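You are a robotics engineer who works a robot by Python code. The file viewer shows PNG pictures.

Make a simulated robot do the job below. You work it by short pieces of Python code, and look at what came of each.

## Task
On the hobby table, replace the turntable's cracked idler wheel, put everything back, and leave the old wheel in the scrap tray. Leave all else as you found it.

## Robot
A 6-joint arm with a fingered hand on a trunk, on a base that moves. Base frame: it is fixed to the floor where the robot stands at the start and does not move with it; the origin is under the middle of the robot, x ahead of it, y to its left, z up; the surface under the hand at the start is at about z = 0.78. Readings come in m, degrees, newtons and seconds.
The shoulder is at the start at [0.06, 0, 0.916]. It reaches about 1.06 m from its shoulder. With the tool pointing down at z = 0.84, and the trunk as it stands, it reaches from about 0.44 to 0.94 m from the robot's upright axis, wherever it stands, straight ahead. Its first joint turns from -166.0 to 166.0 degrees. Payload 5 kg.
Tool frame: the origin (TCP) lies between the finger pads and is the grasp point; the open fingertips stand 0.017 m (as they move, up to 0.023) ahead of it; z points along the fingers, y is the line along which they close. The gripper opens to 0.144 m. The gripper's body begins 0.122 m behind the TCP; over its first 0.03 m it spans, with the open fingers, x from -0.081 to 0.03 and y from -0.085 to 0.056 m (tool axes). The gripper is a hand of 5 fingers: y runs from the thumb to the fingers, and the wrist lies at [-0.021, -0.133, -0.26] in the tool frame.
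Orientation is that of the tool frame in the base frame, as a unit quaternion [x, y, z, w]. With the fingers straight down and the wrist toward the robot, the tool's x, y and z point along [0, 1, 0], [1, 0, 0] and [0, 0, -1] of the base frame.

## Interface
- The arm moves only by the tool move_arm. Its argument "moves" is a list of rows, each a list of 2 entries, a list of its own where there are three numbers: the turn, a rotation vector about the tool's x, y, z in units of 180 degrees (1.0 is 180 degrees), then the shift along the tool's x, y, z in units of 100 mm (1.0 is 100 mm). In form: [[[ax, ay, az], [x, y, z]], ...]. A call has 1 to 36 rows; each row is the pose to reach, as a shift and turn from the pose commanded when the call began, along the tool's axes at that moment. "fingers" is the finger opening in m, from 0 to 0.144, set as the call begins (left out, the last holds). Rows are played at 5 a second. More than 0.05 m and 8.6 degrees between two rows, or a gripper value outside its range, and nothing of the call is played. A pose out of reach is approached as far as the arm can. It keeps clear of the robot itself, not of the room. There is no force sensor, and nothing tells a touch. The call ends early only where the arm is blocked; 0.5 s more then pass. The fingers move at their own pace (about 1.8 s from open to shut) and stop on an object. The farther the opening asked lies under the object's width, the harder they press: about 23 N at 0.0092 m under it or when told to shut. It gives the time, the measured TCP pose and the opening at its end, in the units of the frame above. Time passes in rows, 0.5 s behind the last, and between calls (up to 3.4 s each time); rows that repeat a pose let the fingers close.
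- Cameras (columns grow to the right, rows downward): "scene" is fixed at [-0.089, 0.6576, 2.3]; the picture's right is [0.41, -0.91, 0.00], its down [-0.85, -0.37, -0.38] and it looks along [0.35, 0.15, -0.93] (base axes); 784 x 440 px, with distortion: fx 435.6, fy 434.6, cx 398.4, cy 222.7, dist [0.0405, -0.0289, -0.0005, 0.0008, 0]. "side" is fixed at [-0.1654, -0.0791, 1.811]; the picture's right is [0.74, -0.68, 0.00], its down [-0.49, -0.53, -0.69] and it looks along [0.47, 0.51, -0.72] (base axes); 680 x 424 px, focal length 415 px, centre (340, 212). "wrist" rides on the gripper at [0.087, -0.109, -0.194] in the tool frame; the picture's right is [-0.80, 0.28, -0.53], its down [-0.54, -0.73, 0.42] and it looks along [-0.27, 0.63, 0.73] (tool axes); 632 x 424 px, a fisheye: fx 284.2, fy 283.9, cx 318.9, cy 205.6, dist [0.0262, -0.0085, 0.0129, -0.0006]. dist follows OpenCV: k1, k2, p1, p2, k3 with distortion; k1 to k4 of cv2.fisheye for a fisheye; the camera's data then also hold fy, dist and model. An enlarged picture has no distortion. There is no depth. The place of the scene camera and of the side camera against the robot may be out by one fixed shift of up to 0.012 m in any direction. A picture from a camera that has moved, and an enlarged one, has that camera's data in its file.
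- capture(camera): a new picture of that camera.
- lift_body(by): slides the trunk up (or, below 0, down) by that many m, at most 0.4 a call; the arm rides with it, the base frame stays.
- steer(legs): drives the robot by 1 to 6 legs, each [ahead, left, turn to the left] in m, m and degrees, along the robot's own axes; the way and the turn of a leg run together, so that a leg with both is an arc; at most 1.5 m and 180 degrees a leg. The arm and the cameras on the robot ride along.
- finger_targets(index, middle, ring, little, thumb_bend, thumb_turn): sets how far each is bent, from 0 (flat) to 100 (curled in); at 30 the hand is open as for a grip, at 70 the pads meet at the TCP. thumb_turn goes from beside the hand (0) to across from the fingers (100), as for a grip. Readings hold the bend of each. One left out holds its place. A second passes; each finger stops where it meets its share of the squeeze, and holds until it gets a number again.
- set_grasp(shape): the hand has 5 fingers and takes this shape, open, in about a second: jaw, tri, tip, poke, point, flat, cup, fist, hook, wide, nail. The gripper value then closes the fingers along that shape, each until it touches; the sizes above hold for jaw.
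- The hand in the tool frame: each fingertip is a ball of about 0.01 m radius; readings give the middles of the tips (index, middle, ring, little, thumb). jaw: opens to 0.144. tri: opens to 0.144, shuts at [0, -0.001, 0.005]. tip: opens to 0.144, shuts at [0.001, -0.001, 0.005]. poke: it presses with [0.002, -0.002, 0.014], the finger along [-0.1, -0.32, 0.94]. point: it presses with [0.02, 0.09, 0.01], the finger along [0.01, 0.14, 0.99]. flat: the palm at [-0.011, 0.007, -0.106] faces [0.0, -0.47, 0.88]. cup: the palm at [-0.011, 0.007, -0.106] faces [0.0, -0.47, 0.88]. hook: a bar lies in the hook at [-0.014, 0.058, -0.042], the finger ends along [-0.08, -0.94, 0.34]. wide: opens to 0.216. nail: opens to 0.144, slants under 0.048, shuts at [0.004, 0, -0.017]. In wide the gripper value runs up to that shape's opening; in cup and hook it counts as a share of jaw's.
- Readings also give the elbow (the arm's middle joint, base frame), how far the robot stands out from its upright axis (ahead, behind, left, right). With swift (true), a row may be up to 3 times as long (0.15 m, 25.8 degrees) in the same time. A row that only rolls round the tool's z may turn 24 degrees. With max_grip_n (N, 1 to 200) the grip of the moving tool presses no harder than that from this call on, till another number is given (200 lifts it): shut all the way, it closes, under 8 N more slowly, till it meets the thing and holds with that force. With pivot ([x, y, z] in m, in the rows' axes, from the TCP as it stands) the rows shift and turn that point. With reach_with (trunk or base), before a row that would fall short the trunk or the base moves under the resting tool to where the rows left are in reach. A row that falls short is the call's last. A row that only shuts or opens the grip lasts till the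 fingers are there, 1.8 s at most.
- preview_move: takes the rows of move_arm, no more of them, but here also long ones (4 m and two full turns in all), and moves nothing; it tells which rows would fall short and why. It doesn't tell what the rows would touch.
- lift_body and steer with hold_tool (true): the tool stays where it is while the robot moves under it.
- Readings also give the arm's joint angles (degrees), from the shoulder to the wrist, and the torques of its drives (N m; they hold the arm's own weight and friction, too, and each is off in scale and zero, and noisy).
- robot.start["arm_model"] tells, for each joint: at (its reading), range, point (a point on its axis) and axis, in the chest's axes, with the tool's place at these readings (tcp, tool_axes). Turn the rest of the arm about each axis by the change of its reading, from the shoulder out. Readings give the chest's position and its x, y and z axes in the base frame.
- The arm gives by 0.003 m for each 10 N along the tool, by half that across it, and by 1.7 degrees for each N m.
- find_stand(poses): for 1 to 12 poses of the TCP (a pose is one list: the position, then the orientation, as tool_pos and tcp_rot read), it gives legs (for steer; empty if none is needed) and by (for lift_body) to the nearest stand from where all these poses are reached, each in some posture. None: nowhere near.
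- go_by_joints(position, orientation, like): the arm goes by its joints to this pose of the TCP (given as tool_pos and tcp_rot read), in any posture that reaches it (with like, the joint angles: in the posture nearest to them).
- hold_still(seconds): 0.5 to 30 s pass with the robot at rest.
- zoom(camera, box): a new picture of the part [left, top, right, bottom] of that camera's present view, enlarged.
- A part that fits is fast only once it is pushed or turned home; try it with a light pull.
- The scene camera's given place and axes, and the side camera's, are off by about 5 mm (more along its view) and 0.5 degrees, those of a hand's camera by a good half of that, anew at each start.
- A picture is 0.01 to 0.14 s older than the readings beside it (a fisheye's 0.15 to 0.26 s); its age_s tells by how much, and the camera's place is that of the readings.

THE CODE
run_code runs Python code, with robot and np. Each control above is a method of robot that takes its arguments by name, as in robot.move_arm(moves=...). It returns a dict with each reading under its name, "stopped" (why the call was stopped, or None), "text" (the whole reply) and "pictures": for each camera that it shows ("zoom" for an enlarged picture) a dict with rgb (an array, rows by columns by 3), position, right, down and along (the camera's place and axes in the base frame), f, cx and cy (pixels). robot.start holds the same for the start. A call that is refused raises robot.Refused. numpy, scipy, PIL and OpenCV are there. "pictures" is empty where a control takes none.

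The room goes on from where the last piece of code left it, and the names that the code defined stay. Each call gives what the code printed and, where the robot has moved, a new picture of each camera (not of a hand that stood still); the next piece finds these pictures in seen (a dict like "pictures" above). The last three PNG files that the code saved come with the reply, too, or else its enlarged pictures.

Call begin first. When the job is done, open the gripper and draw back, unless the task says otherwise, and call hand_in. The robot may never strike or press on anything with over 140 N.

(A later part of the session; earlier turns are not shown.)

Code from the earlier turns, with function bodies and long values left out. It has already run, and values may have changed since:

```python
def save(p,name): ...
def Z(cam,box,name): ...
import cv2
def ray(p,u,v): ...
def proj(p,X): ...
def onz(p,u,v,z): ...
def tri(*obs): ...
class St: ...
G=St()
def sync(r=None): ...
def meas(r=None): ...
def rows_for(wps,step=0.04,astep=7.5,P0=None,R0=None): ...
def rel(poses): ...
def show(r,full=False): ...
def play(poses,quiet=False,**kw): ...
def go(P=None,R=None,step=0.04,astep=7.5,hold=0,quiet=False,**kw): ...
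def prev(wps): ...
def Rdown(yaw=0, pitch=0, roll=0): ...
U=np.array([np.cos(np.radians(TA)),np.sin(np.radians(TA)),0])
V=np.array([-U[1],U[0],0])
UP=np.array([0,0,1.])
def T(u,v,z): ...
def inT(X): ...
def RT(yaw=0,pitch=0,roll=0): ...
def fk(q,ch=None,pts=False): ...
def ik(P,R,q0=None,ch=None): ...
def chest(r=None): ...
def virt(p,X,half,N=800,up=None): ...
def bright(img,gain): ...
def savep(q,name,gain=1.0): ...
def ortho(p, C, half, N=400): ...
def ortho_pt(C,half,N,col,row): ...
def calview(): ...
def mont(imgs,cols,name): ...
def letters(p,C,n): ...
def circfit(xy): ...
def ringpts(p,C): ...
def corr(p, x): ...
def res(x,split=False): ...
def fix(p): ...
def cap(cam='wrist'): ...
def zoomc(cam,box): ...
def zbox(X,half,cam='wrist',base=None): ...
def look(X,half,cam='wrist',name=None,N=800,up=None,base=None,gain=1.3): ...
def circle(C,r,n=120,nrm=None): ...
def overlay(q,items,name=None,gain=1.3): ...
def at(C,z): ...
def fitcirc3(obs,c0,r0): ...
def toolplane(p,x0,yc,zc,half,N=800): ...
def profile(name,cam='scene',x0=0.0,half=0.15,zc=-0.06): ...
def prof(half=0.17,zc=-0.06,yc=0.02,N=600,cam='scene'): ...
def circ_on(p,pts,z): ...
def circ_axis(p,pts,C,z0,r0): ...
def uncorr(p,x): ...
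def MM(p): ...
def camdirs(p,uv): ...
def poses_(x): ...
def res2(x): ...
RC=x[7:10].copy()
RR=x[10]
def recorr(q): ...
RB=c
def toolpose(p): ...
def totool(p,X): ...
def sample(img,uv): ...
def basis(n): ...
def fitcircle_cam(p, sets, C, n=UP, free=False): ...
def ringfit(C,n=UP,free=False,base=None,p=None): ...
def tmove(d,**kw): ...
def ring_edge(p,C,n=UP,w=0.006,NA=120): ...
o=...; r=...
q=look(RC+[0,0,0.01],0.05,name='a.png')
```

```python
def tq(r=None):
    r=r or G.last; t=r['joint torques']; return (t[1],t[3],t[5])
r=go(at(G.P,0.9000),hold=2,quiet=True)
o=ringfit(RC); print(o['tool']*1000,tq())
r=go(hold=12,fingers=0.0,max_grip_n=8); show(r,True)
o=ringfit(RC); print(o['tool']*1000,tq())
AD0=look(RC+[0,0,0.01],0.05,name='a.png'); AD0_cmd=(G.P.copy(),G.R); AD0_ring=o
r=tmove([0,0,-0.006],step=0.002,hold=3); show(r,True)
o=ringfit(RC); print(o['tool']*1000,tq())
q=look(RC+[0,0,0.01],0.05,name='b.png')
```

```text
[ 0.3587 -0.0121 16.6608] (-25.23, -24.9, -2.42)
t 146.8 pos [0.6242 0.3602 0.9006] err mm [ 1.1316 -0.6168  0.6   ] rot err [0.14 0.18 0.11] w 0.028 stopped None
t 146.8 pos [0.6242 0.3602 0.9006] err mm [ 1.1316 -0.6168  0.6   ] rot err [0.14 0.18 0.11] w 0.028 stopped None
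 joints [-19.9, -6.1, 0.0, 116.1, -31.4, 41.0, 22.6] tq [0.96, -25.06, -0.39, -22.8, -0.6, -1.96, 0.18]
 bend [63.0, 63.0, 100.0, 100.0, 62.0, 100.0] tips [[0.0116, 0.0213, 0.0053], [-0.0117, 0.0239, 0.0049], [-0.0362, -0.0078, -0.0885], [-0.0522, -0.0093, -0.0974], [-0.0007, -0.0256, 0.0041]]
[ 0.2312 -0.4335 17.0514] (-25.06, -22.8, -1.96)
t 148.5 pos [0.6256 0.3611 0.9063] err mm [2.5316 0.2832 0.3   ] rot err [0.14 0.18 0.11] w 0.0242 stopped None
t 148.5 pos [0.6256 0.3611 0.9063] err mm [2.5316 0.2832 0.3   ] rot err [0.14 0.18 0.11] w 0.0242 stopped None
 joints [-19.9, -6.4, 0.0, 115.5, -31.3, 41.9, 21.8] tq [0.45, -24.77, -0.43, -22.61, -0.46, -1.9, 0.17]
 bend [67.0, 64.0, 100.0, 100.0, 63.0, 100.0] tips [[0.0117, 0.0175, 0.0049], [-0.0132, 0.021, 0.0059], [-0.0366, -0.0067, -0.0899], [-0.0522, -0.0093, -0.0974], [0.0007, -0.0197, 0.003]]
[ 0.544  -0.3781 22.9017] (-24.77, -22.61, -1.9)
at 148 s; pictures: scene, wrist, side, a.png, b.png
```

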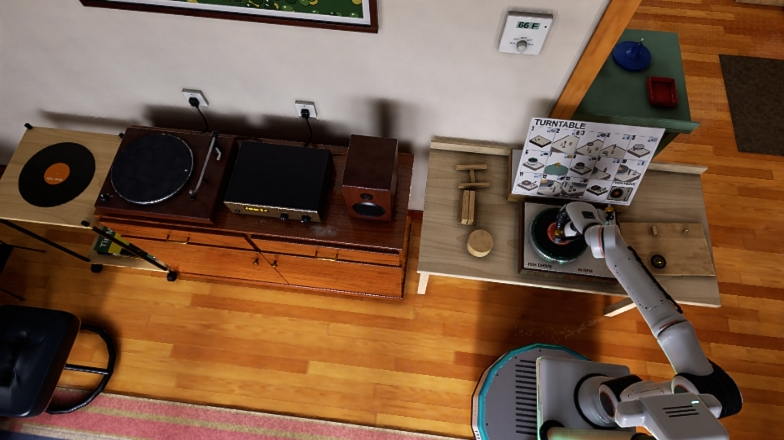

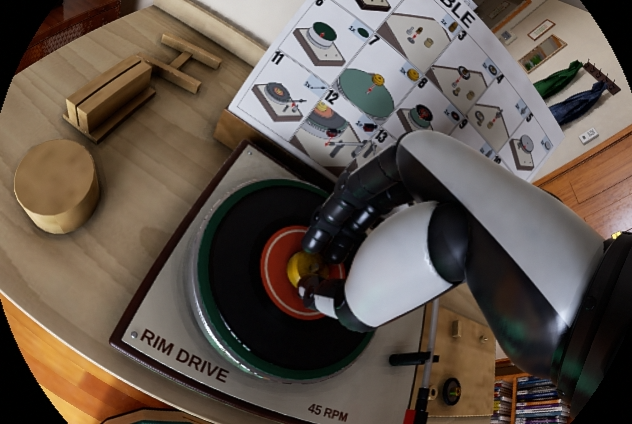

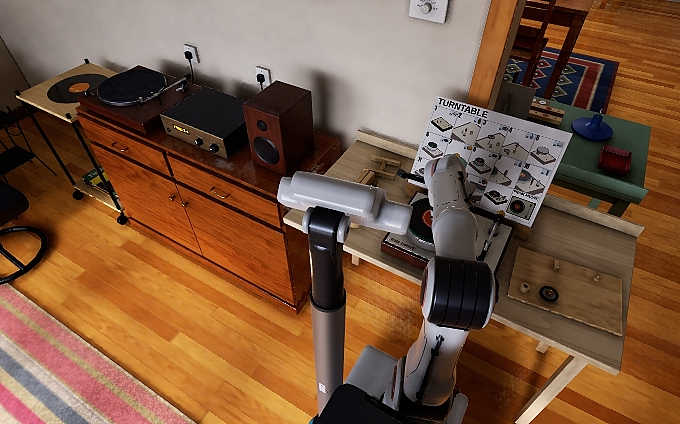

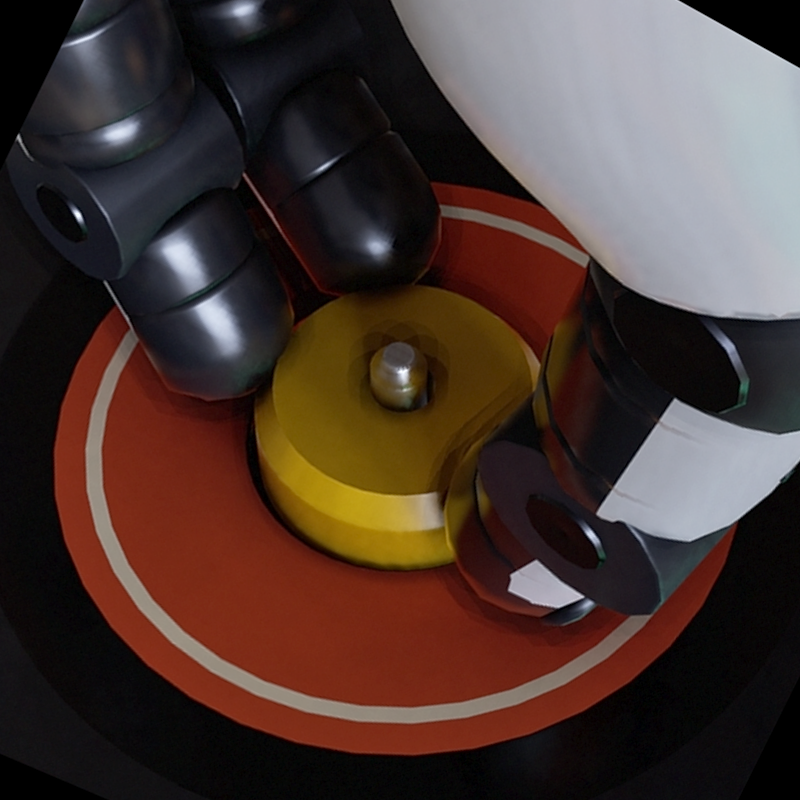

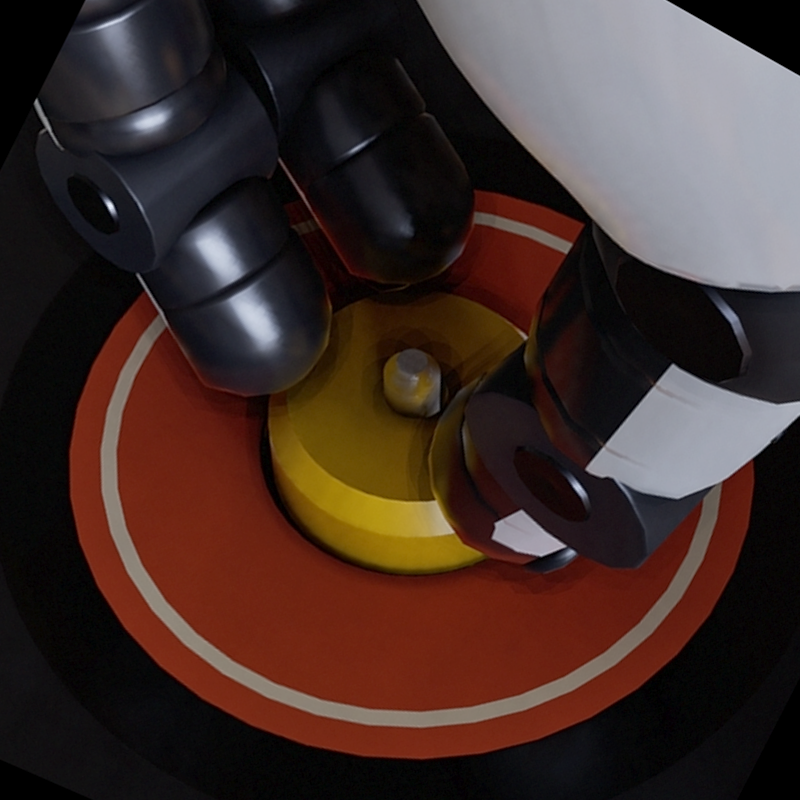

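```python
go(hold=6,fingers=0.052,quiet=True)
def ball(q,c,r):
    a=np.array(c)-q['position']; return circle(c,r,60,a/np.linalg.norm(a))
P,R=toolpose(AD0['raw']); tips=P+R.apply([[0.0116, 0.0213, 0.0053], [-0.0117, 0.0239, 0.0049],[-0.0007, -0.0256, 0.0041]])
c=AD0_ring['c']
overlay(AD0,[ball(AD0,tips[0],0.01),ball(AD0,tips[1],0.01),ball(AD0,tips[2],0.011),circle(c+[0,0,0.0123],0.016),circle(c+[0,0,0.0084],0.0187)],'a.png',1.8)
```

```text
at 151 s; pictures: scene, wrist, side, a.png
```

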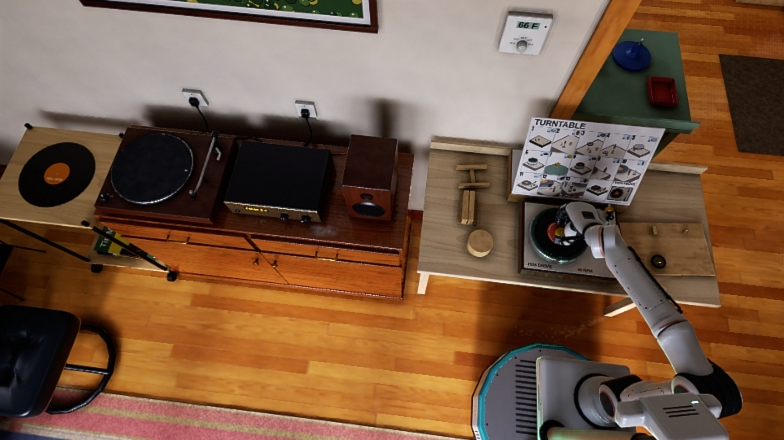

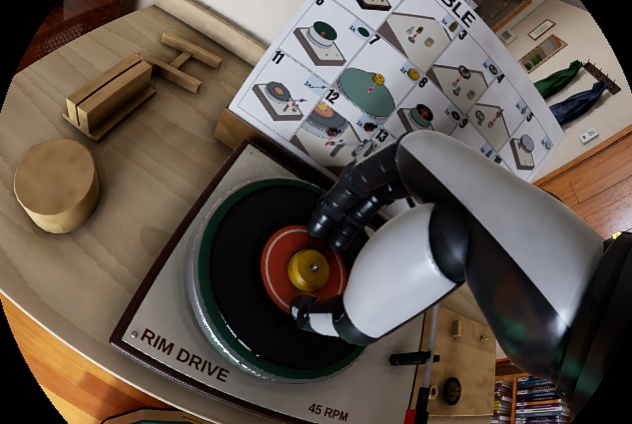

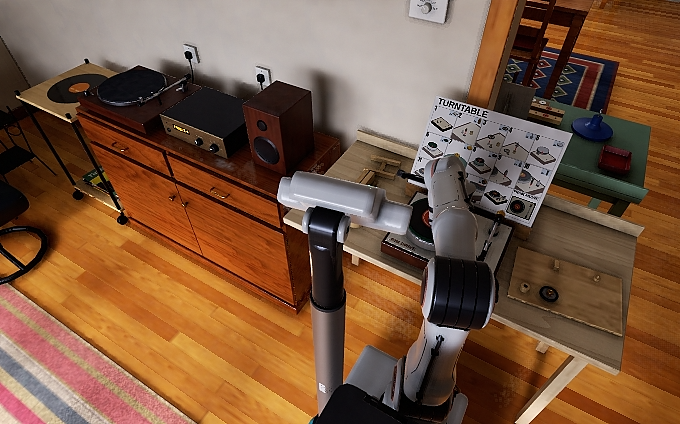

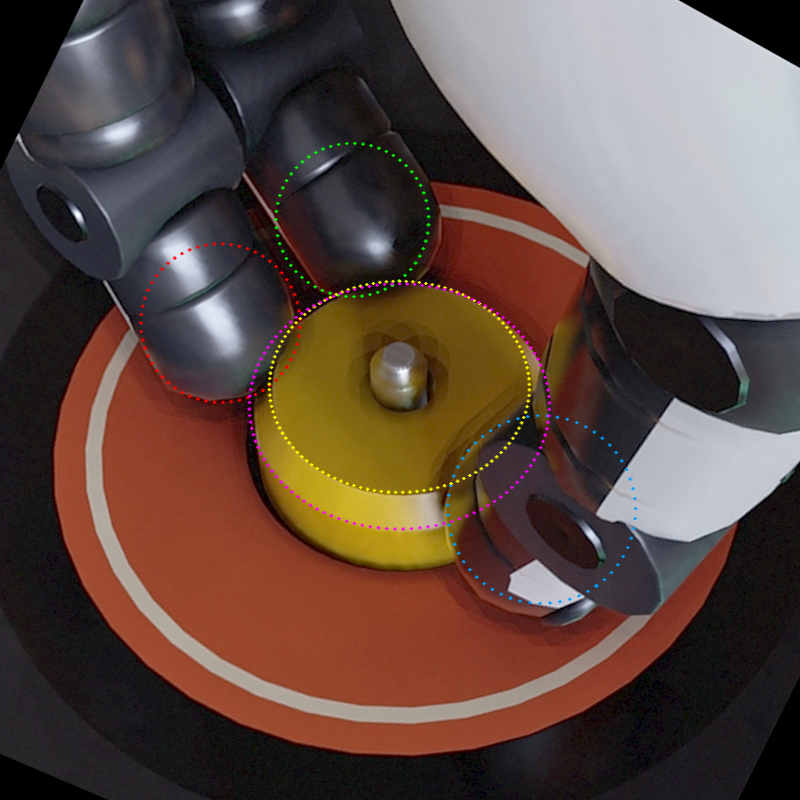

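```python
go(hold=4,fingers=0.043,quiet=True)
go(at(G.P,0.9010)+U*0.0005,step=0.003,hold=2,quiet=True)
r=go(at(G.P,0.8985),step=0.001,hold=2,quiet=True)
o=ringfit(RC); print(o['tool']*1000,tq(),r['fingertips'])
r=go(hold=12,fingers=0.0,max_grip_n=4); show(r,True)
o=ringfit(RC); print(o['tool']*1000,tq())
AD0=look(RC+[0,0,0.01],0.05,name='a.png'); AD0_cmd=(G.P.copy(),G.R); AD0_ring=o
r=tmove([0,0,-0.007],step=0.0035,hold=3); show(r,True)
o=ringfit(RC); print(o['tool']*1000,tq())
q=look(RC+[0,0,0.01],0.05,name='b.png')
```

```text
[ 0.832  -0.2115 16.1524] (-24.67, -22.23, -2.13) [[0.0112, 0.0313, 0.0055], [-0.0125, 0.0323, 0.0047], [-0.0352, -0.0094, -0.0786], [-0.0518, -0.0118, -0.088], [-0.0002, -0.033, 0.0041]]
t 157.2 pos [0.6257 0.3617 0.899 ] err mm [2.1542 0.7345 0.5   ] rot err [0.14 0.18 0.11] w 0.0265 stopped None
t 157.2 pos [0.6257 0.3617 0.899 ] err mm [2.1542 0.7345 0.5   ] rot err [0.14 0.18 0.11] w 0.0265 stopped None
 joints [-19.8, -6.0, 0.0, 116.1, -31.5, 40.8, 22.8] tq [0.06, -23.5, -0.38, -21.96, -0.39, -1.94, 0.2]
 bend [62.0, 63.0, 100.0, 100.0, 62.0, 100.0] tips [[0.0114, 0.0231, 0.0068], [-0.0131, 0.0214, 0.0052], [-0.036, -0.0093, -0.0896], [-0.0526, -0.009, -0.0954], [0.001, -0.0252, 0.0039]]
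[ 0.6325 -1.0382 16.4157] (-23.5, -21.96, -1.94)
t 158.7 pos [0.6256 0.3605 0.905 ] err mm [ 2.0542 -0.4655 -0.5   ] rot err [0.04 0.25 0.11] w 0.0198 stopped None
t 158.7 pos [0.6256 0.3605 0.905 ] err mm [ 2.0542 -0.4655 -0.5   ] rot err [0.04 0.25 0.11] w 0.0198 stopped None
 joints [-19.8, -6.3, 0.0, 115.5, -31.2, 41.9, 21.7] tq [0.51, -25.29, -0.52, -23.13, -0.6, -1.95, 0.16]
 bend [65.0, 64.0, 99.0, 100.0, 64.0, 100.0] tips [[0.0123, 0.018, 0.0063], [-0.0129, 0.0194, 0.005], [-0.0357, -0.008, -0.086], [-0.0515, -0.0096, -0.0952], [-0.0004, -0.0223, 0.0042]]
[ 0.8292 -0.9659 22.8125] (-25.29, -23.13, -1.95)
at 159 s; pictures: scene, wrist, side, a.png, b.png
```

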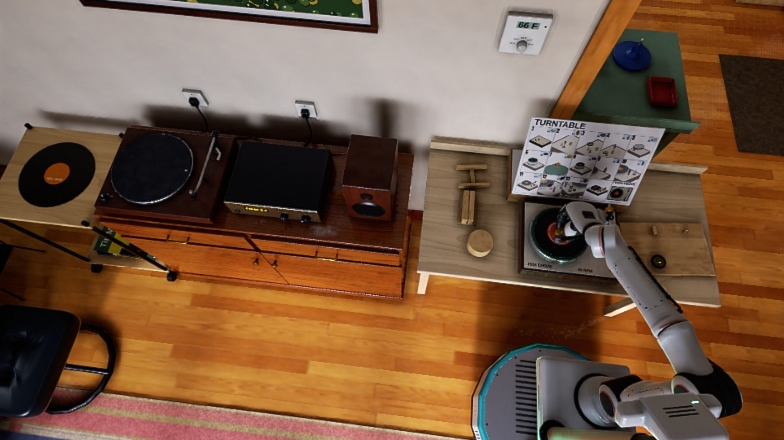

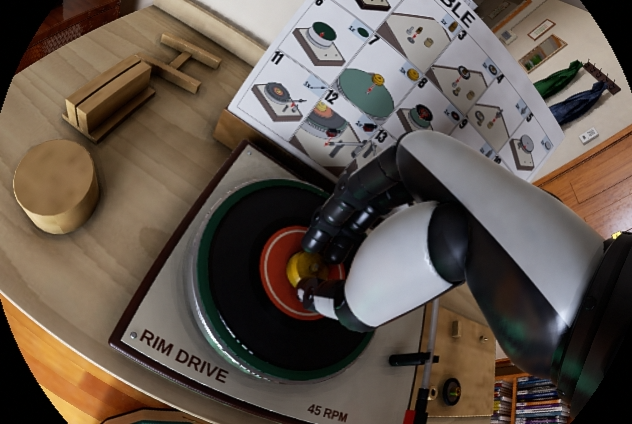

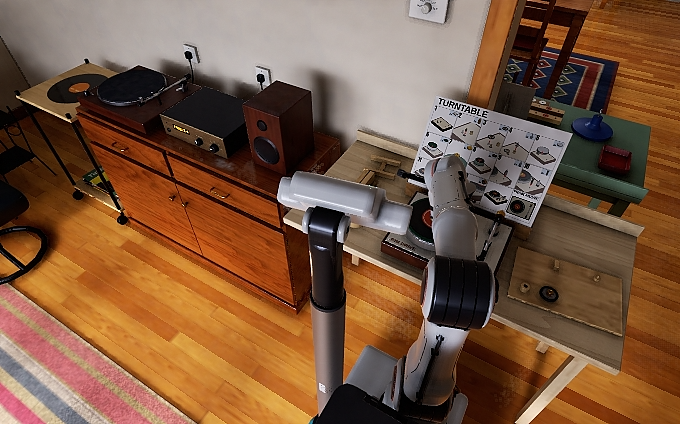

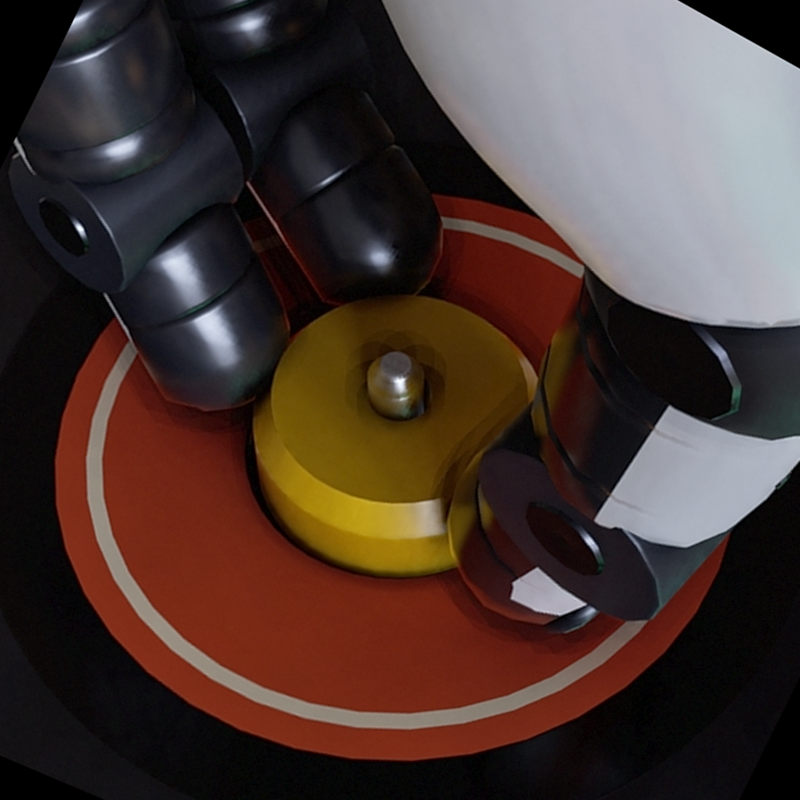

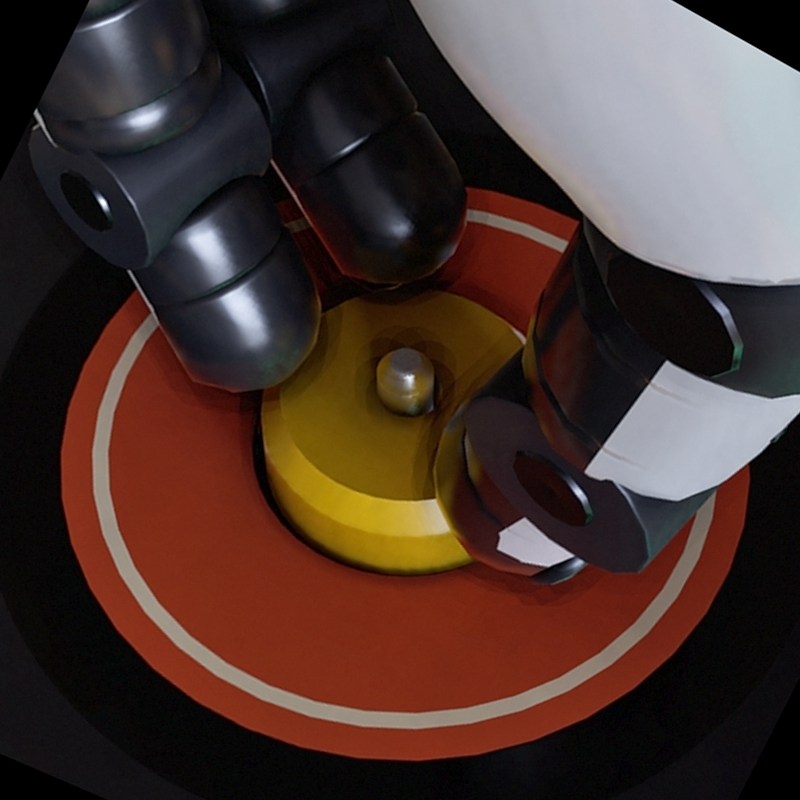

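```python
go(hold=4,fingers=0.05,quiet=True)
go(at(G.P,0.96),quiet=True)
r=robot.set_grasp(shape='nail'); G.last=r
ims=[]
for w_ in (0.06,0.048,0.044,0.04,0.036,0.03):
    r=go(hold=8 if w_==0.06 else 4,fingers=w_,quiet=True,max_grip_n=200)
    print(w_,r['width'],np.array(r['fingertips'])[[0,4]].tolist())
    P,R=meas(); q=look(P+R.apply([0,0,-0.015]),0.05,N=500); ims.append(bright(q['rgb'],1.7))
mont(ims,3,'a.png')
```

```text
0.06 0.0597 [[0.0003, 0.0389, -0.0061], [0.0, -0.0409, -0.007]]
0.048 0.0448 [[0.003, 0.0337, -0.017], [0.0021, -0.0358, -0.018]]
0.044 0.0438 [[0.0021, 0.0317, -0.0165], [0.0025, -0.033, -0.0182]]
0.04 0.04 [[0.0031, 0.0304, -0.0164], [0.0021, -0.0307, -0.0181]]
0.036 0.0353 [[0.0032, 0.0279, -0.0161], [0.0015, -0.0293, -0.0184]]
0.03 0.0298 [[0.0037, 0.0252, -0.0155], [0.0025, -0.0255, -0.0174]]
at 173 s; pictures: scene, wrist, side, a.png
```

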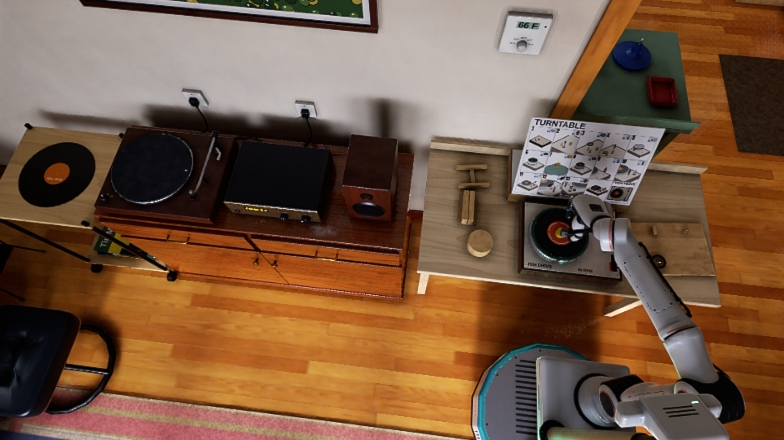

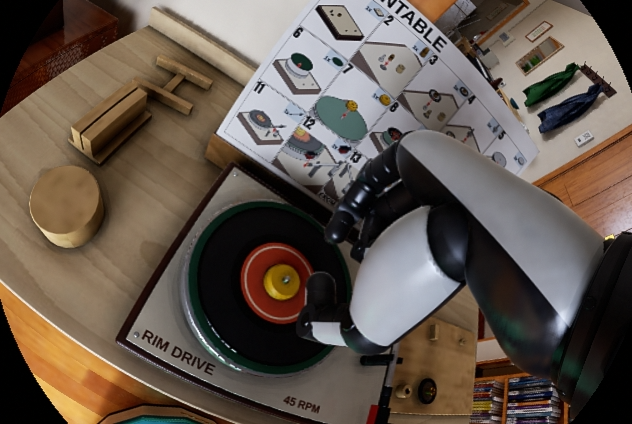

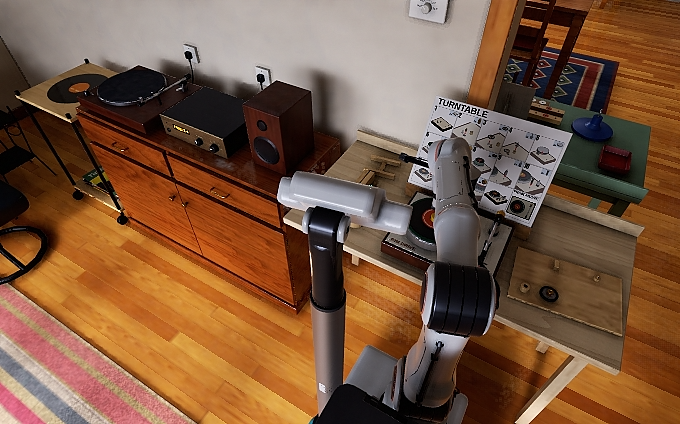

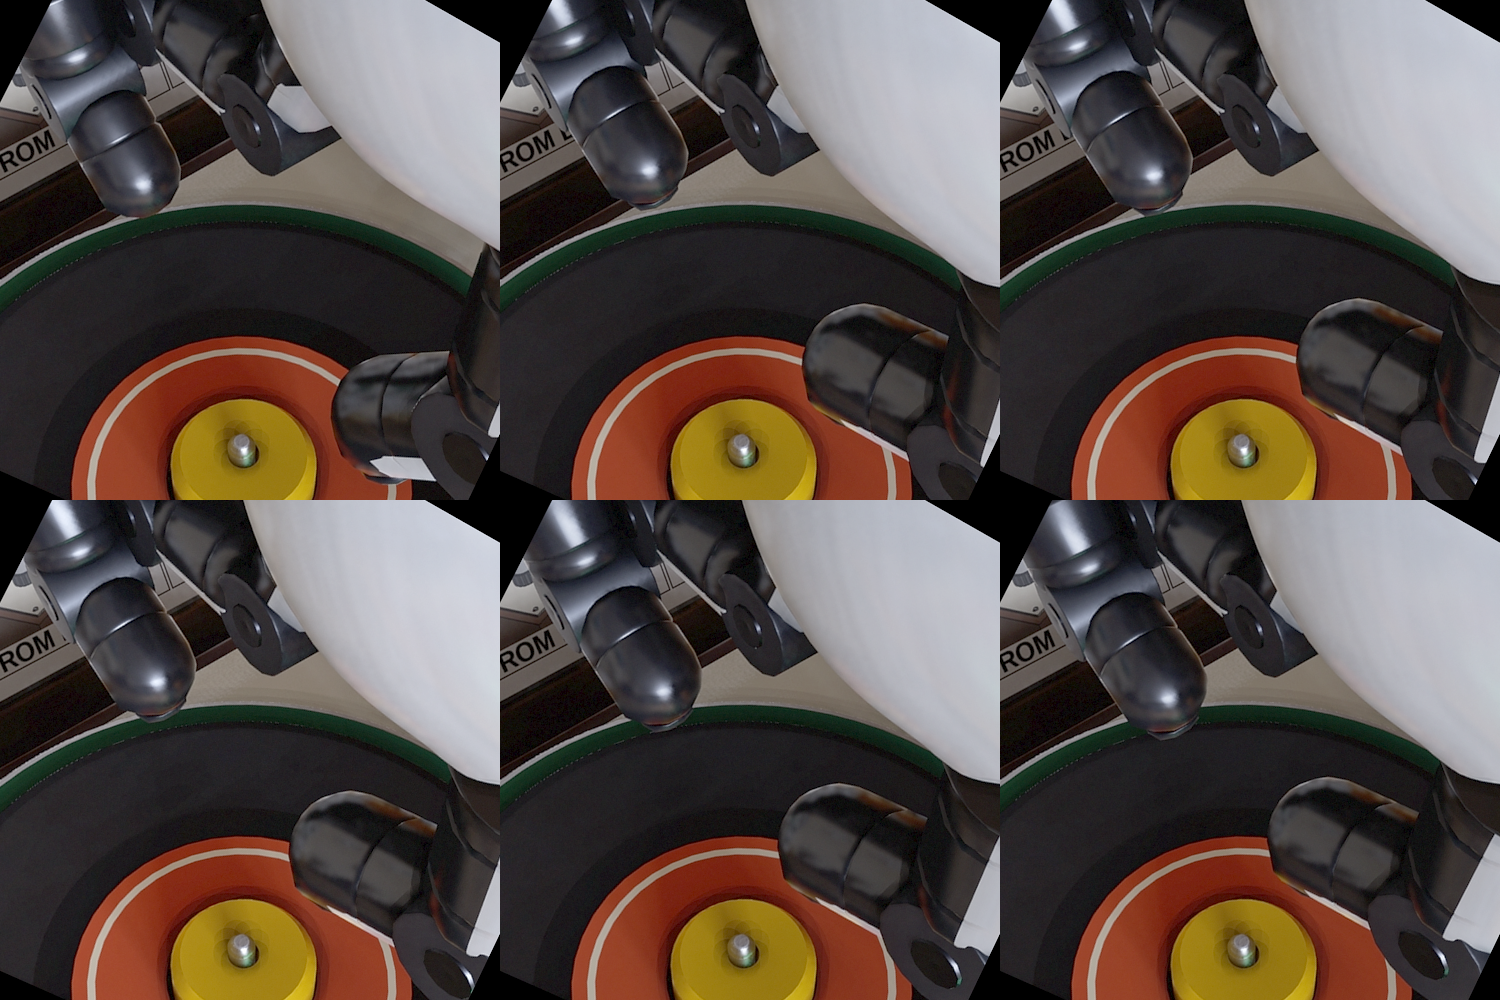

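```python
go(hold=4,fingers=0.047,quiet=True)
go(at(G.P,0.90),step=0.02,hold=2,quiet=True)
o=ringfit(RC); print(o['tool']*1000,tq())
tmove([o['tool'][0]-0.0025,o['tool'][1]+0.0005,0],hold=2,quiet=True)
go(at(G.P,0.882),step=0.006,hold=2,quiet=True)
o=ringfit(RC); print(o['tool']*1000,tq())
t0=tq()[1]
for i in range(8):
    r=tmove([0,0,0.001],hold=2,quiet=True)
    o=ringfit(RC); print(round(G.P[2],4),o['tool']*1000,o['k'],round(o['sd'],2),tq(),np.array(r['fingertips'])[[0,4],2])
    if tq()[1]>t0+1.2: break
q=look(RC+[0,0,0.01],0.05,name='a.png')
```

```text
[ 0.9621 -0.6448 15.7528] (-26.45, -24.24, -2.47)
[ 1.5855  0.0659 -1.4591] (-26.61, -24.2, -2.48)
0.881 [ 1.6539  0.1028 -2.5805] 80 0.12 (-26.34, -24.47, -2.36) [-0.0164 -0.0183]
0.88 [ 1.6473 -0.5464 -3.3577] 78 0.14 (-27.08, -23.85, -2.49) [-0.0164 -0.0183]
0.879 [ 1.9077 -0.6626 -4.7162] 76 0.12 (-26.36, -24.32, -2.4) [-0.0164 -0.0183]
0.878 [ 2.1108 -0.4291 -5.6442] 75 0.08 (-26.44, -24.17, -2.43) [-0.0164 -0.0183]
0.877 [ 2.2208 -0.3982 -6.293 ] 73 0.14 (-26.0, -23.32, -2.35) [-0.0164 -0.0183]
0.876 [ 1.6343 -0.2636 -6.6167] 70 0.06 (-25.19, -22.05, -2.14) [-0.0157 -0.0183]
at 182 s; pictures: scene, wrist, side, a.png
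```

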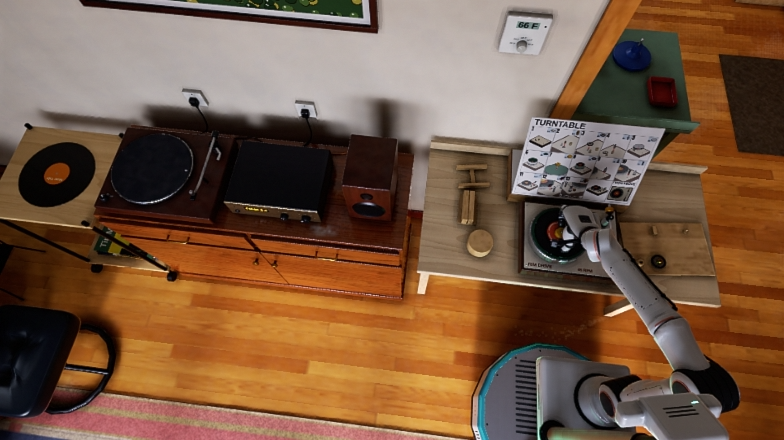

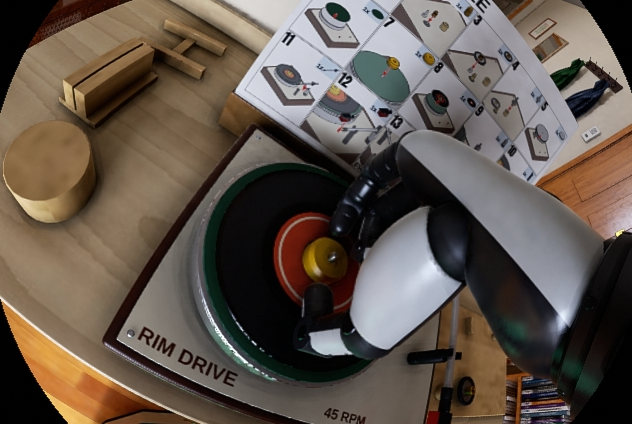

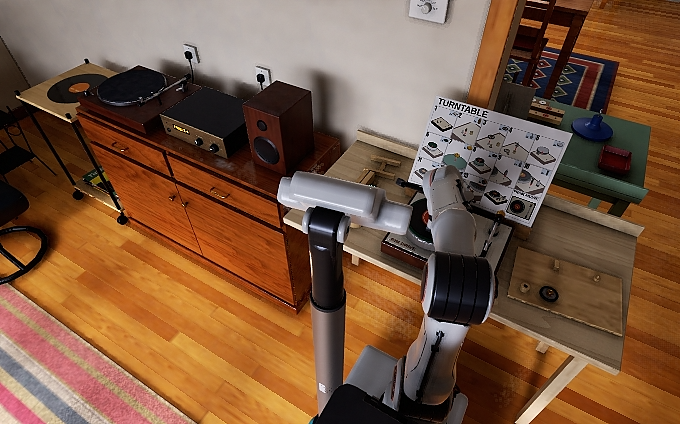

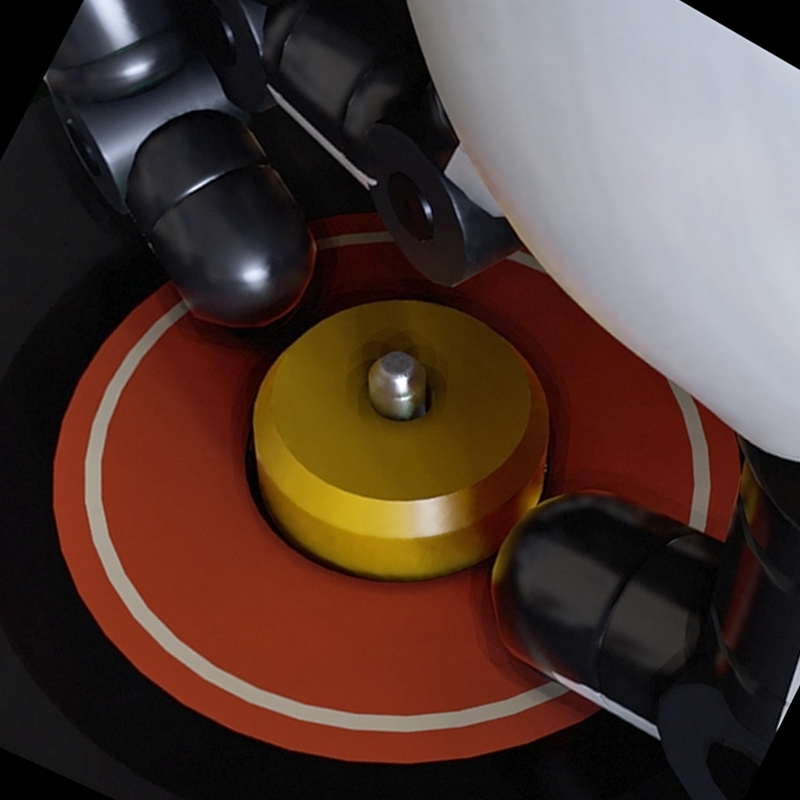

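```python
r=go(hold=10,fingers=0.0,max_grip_n=5); show(r,True)
o=ringfit(RC); print(o['tool']*1000,tq())
AD0=look(RC+[0,0,0.01],0.05,name='a.png'); AD0_cmd=(G.P.copy(),G.R); AD0_ring=o
r=tmove([0,0,-0.008],step=0.008,hold=3); show(r,True)
o=ringfit(RC); print(o['tool']*1000,tq())
q=look(RC+[0,0,0.01],0.05,name='b.png')
```

```text
t 185.3 pos [0.6265 0.3602 0.877 ] err mm [2.6352 0.7459 1.    ] rot err [0.2  0.28 0.11] w 0.0298 stopped None
t 185.3 pos [0.6265 0.3602 0.877 ] err mm [2.6352 0.7459 1.    ] rot err [0.2  0.28 0.11] w 0.0298 stopped None
 joints [-19.6, -4.9, 0.0, 118.4, -32.1, 37.1, 25.6] tq [0.88, -24.22, -0.64, -21.14, -0.56, -1.6, 0.15]
 bend [71.0, 99.0, 100.0, 100.0, 48.0, 100.0] tips [[0.0034, 0.0247, -0.0165], [-0.0128, -0.0046, -0.0802], [-0.0361, -0.0073, -0.0913], [-0.0522, -0.0086, -0.099], [0.0031, -0.0253, -0.0182]]
[ 1.5482 -1.0081 -6.7784] (-24.22, -21.14, -1.6)
t 186.4 pos [0.6251 0.3597 0.8826] err mm [ 1.2352  0.2459 -1.4   ] rot err [0.11 0.34 0.11] w 0.0291 stopped None
t 186.4 pos [0.6251 0.3597 0.8826] err mm [ 1.2352  0.2459 -1.4   ] rot err [0.11 0.34 0.11] w 0.0291 stopped None
 joints [-19.6, -5.3, 0.0, 117.7, -31.7, 38.4, 24.4] tq [0.29, -26.46, -0.39, -23.88, -0.64, -2.29, 0.22]
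 bend [71.0, 97.0, 99.0, 100.0, 48.0, 100.0] tips [[0.0034, 0.0247, -0.0165], [-0.013, -0.0044, -0.0759], [-0.0368, -0.0081, -0.0866], [-0.0526, -0.01, -0.0951], [0.0031, -0.0253, -0.0182]]
[ 1.857  -0.8641  0.1227] (-26.46, -23.88, -2.29)
at 186 s; pictures: scene, wrist, side, a.png, b.png
```

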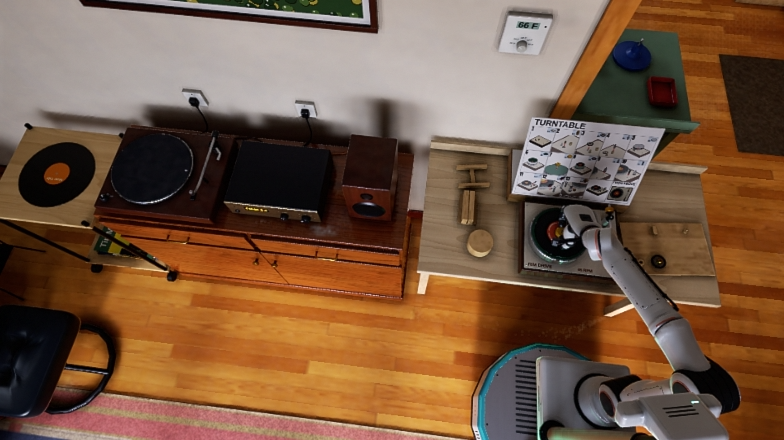

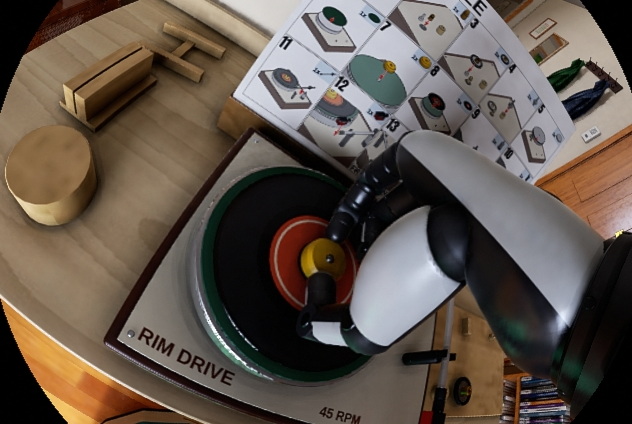

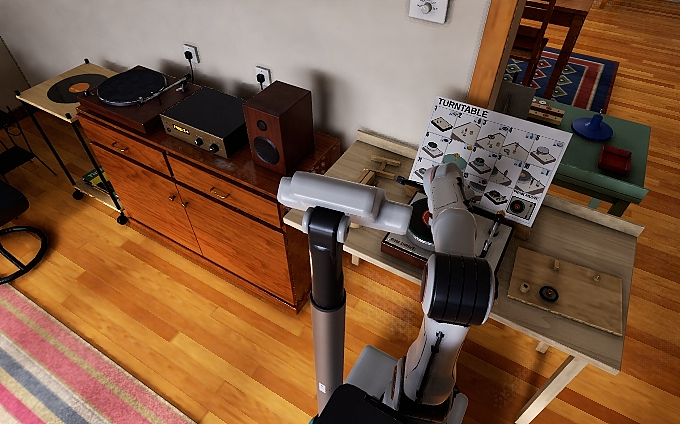

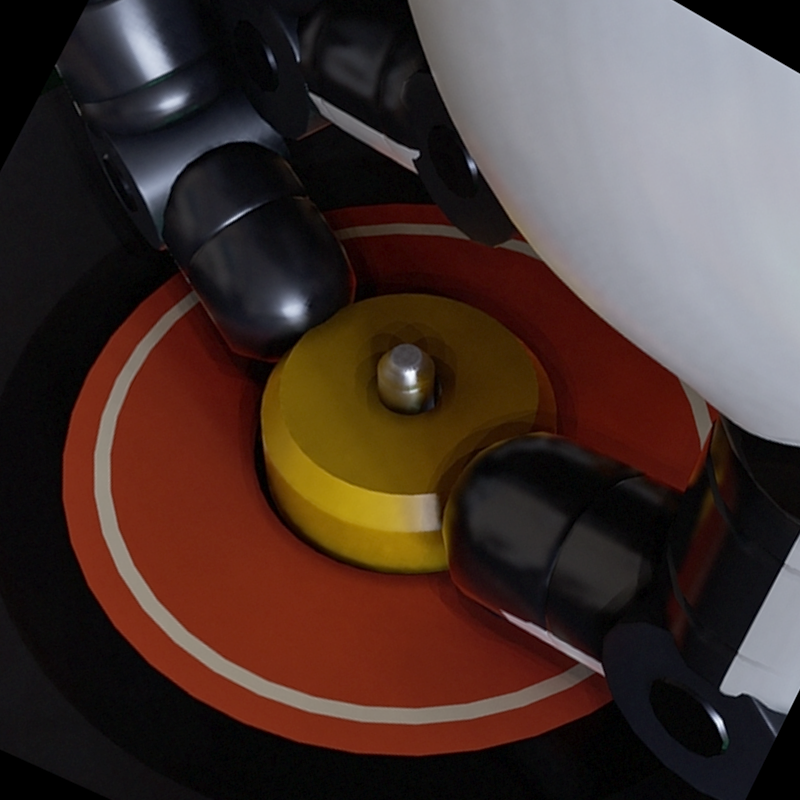

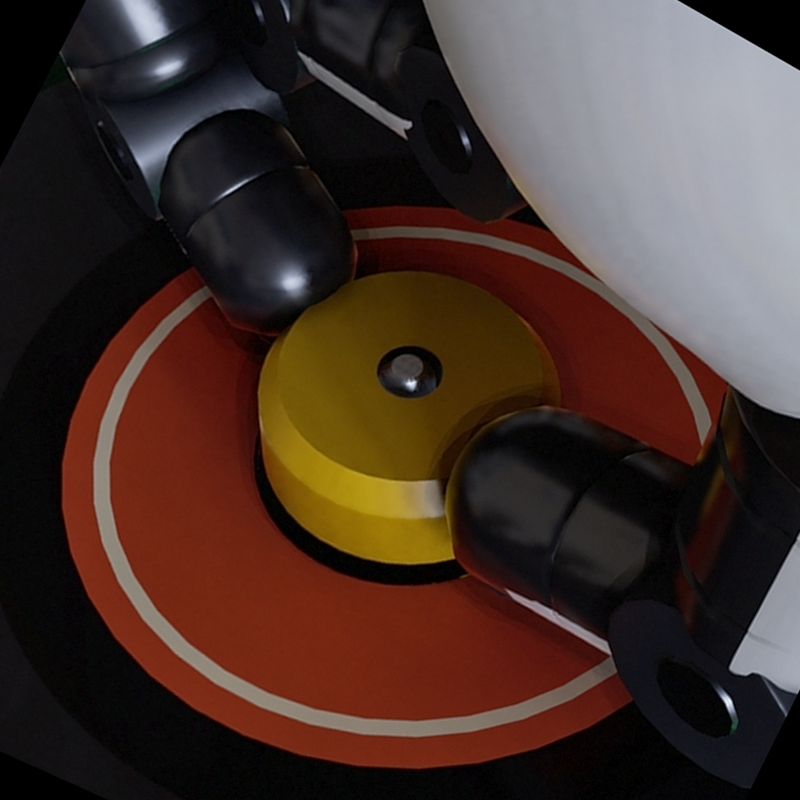

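```python
r=tmove([0,0,-0.022],step=0.006,hold=3); show(r,True)
o=ringfit(RC); print(o['tool']*1000,tq(),inT(o['c']))
AD1=look(RC+[0,0,0.025],0.05,name='a.png')
r=go(at(G.P,0.95),step=0.015,hold=3)
AD2=look(RC+[0,0,0.01],0.035,name='b.png')
```

```text
t 187.9 pos [0.6237 0.3603 0.906 ] err mm [-0.1648  0.8459  0.    ] rot err [0.11 0.34 0.11] w 0.0279 stopped None
t 187.9 pos [0.6237 0.3603 0.906 ] err mm [-0.1648  0.8459  0.    ] rot err [0.11 0.34 0.11] w 0.0279 stopped None
 joints [-19.7, -6.4, 0.0, 115.6, -31.1, 41.9, 21.6] tq [0.83, -25.3, -0.68, -24.64, -0.66, -2.54, 0.19]
 bend [72.0, 97.0, 99.0, 100.0, 48.0, 100.0] tips [[0.0047, 0.0233, -0.0163], [-0.013, -0.0044, -0.0759], [-0.0361, -0.0081, -0.0863], [-0.0526, -0.01, -0.0951], [0.0026, -0.0268, -0.0181]]
[ 1.7269 -0.3066 22.774 ] (-25.3, -24.64, -2.54) [0.7025 0.1597 0.883 ]
t 189.2 pos [0.6262 0.3598 0.9491] err mm [ 2.3352  0.3459 -0.9   ] rot err [0.11 0.34 0.11] w 0.0276 stopped None
at 189 s; pictures: scene, wrist, side, a.png, b.png
```

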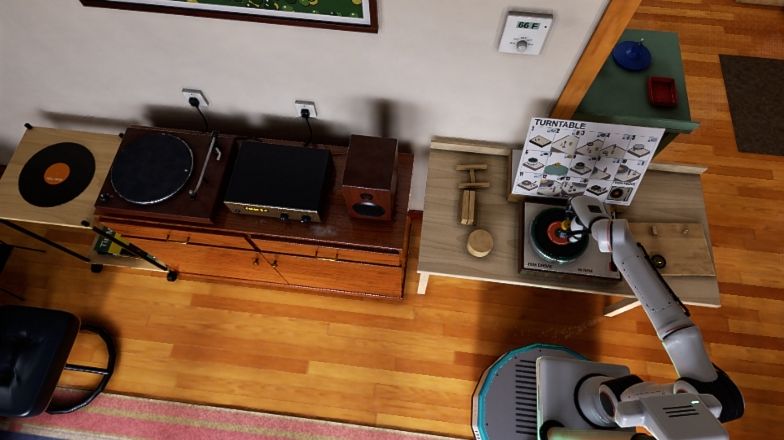

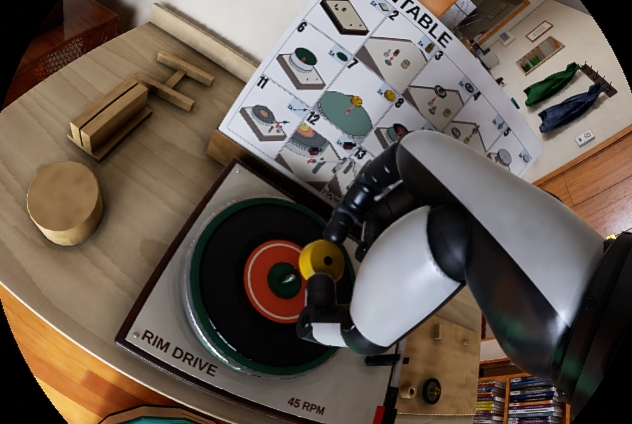

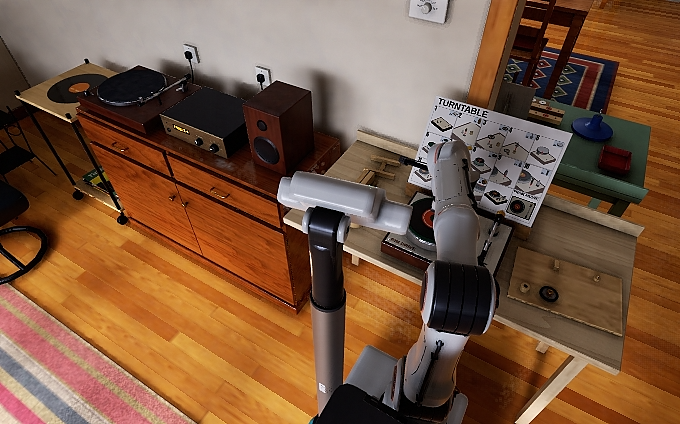

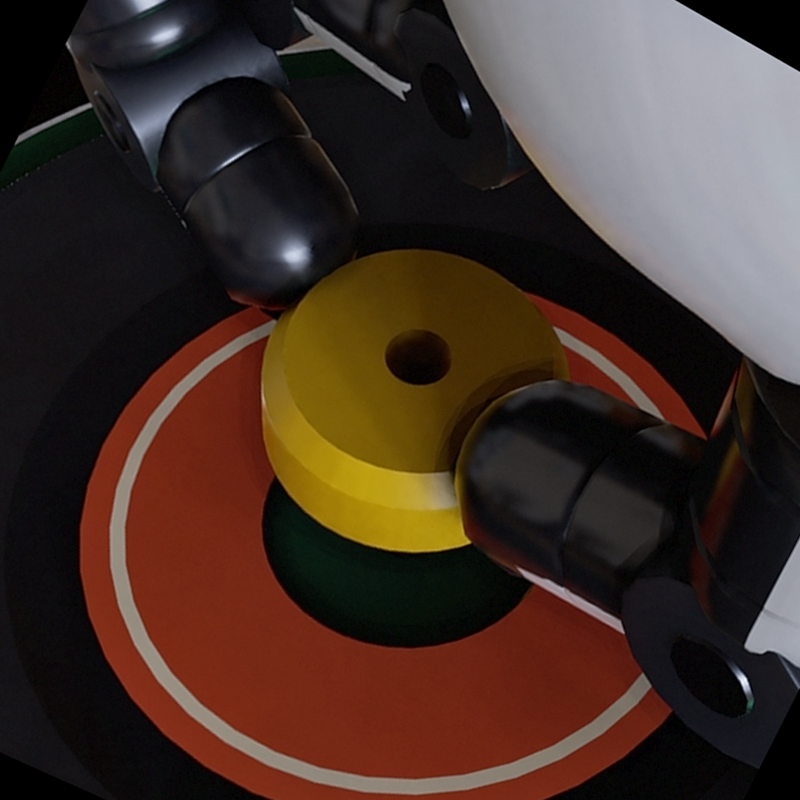

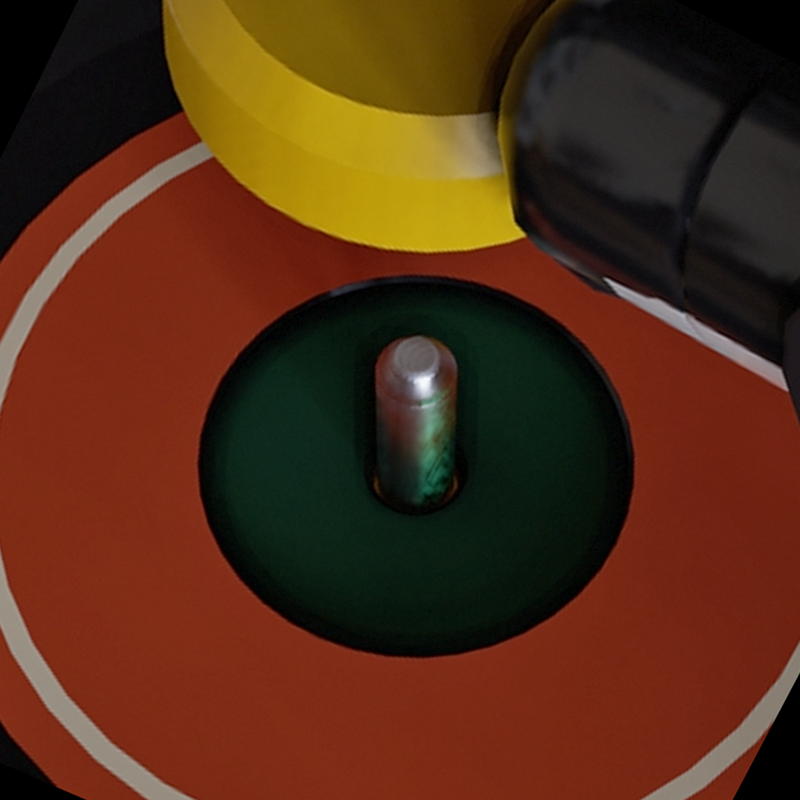

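```python
print('RB',inT(RB))
tgt=RB-V*0.002+U*0.001
play(rows_for([(at(tgt,0.95),RT()),(at(tgt,0.835),RT(),0.02)],step=0.03)); go(hold=2,quiet=True)
t0=tq()[1]; print(tq())
go(at(tgt,0.826),step=0.004,hold=2,quiet=True); t0=tq()[1]; print(tq())
for i in range(8):
    r=tmove([0,0,0.001],hold=2,quiet=True); print(round(G.P[2],4),r['tool_pos'][2],tq(),r['width'])
    if tq()[1]>t0+1.0: break
q=look(RB+[0,0,0.005],0.05,name='a.png')
```

```text
RB [0.6668 0.4211 0.8269]
t 192.7 pos [0.515  0.5998 0.8348] err mm [ 2.0142  1.0288 -0.2   ] rot err [0.11 0.34 0.01] w 0.0275 stopped None
(-37.89, -23.37, -1.44)
(-36.84, -21.08, -1.27)
0.825 0.8258 (-36.04, -21.74, -1.34) 0.0278
0.824 0.8254 (-35.31, -21.54, -1.28) 0.0282
0.823 0.8249 (-34.67, -21.09, -1.3) 0.0284
0.822 0.8234 (-34.03, -20.51, -1.02) 0.0285
0.821 0.8231 (-32.71, -19.43, -0.89) 0.0287
at 199 s; pictures: scene, wrist, side, a.png
```

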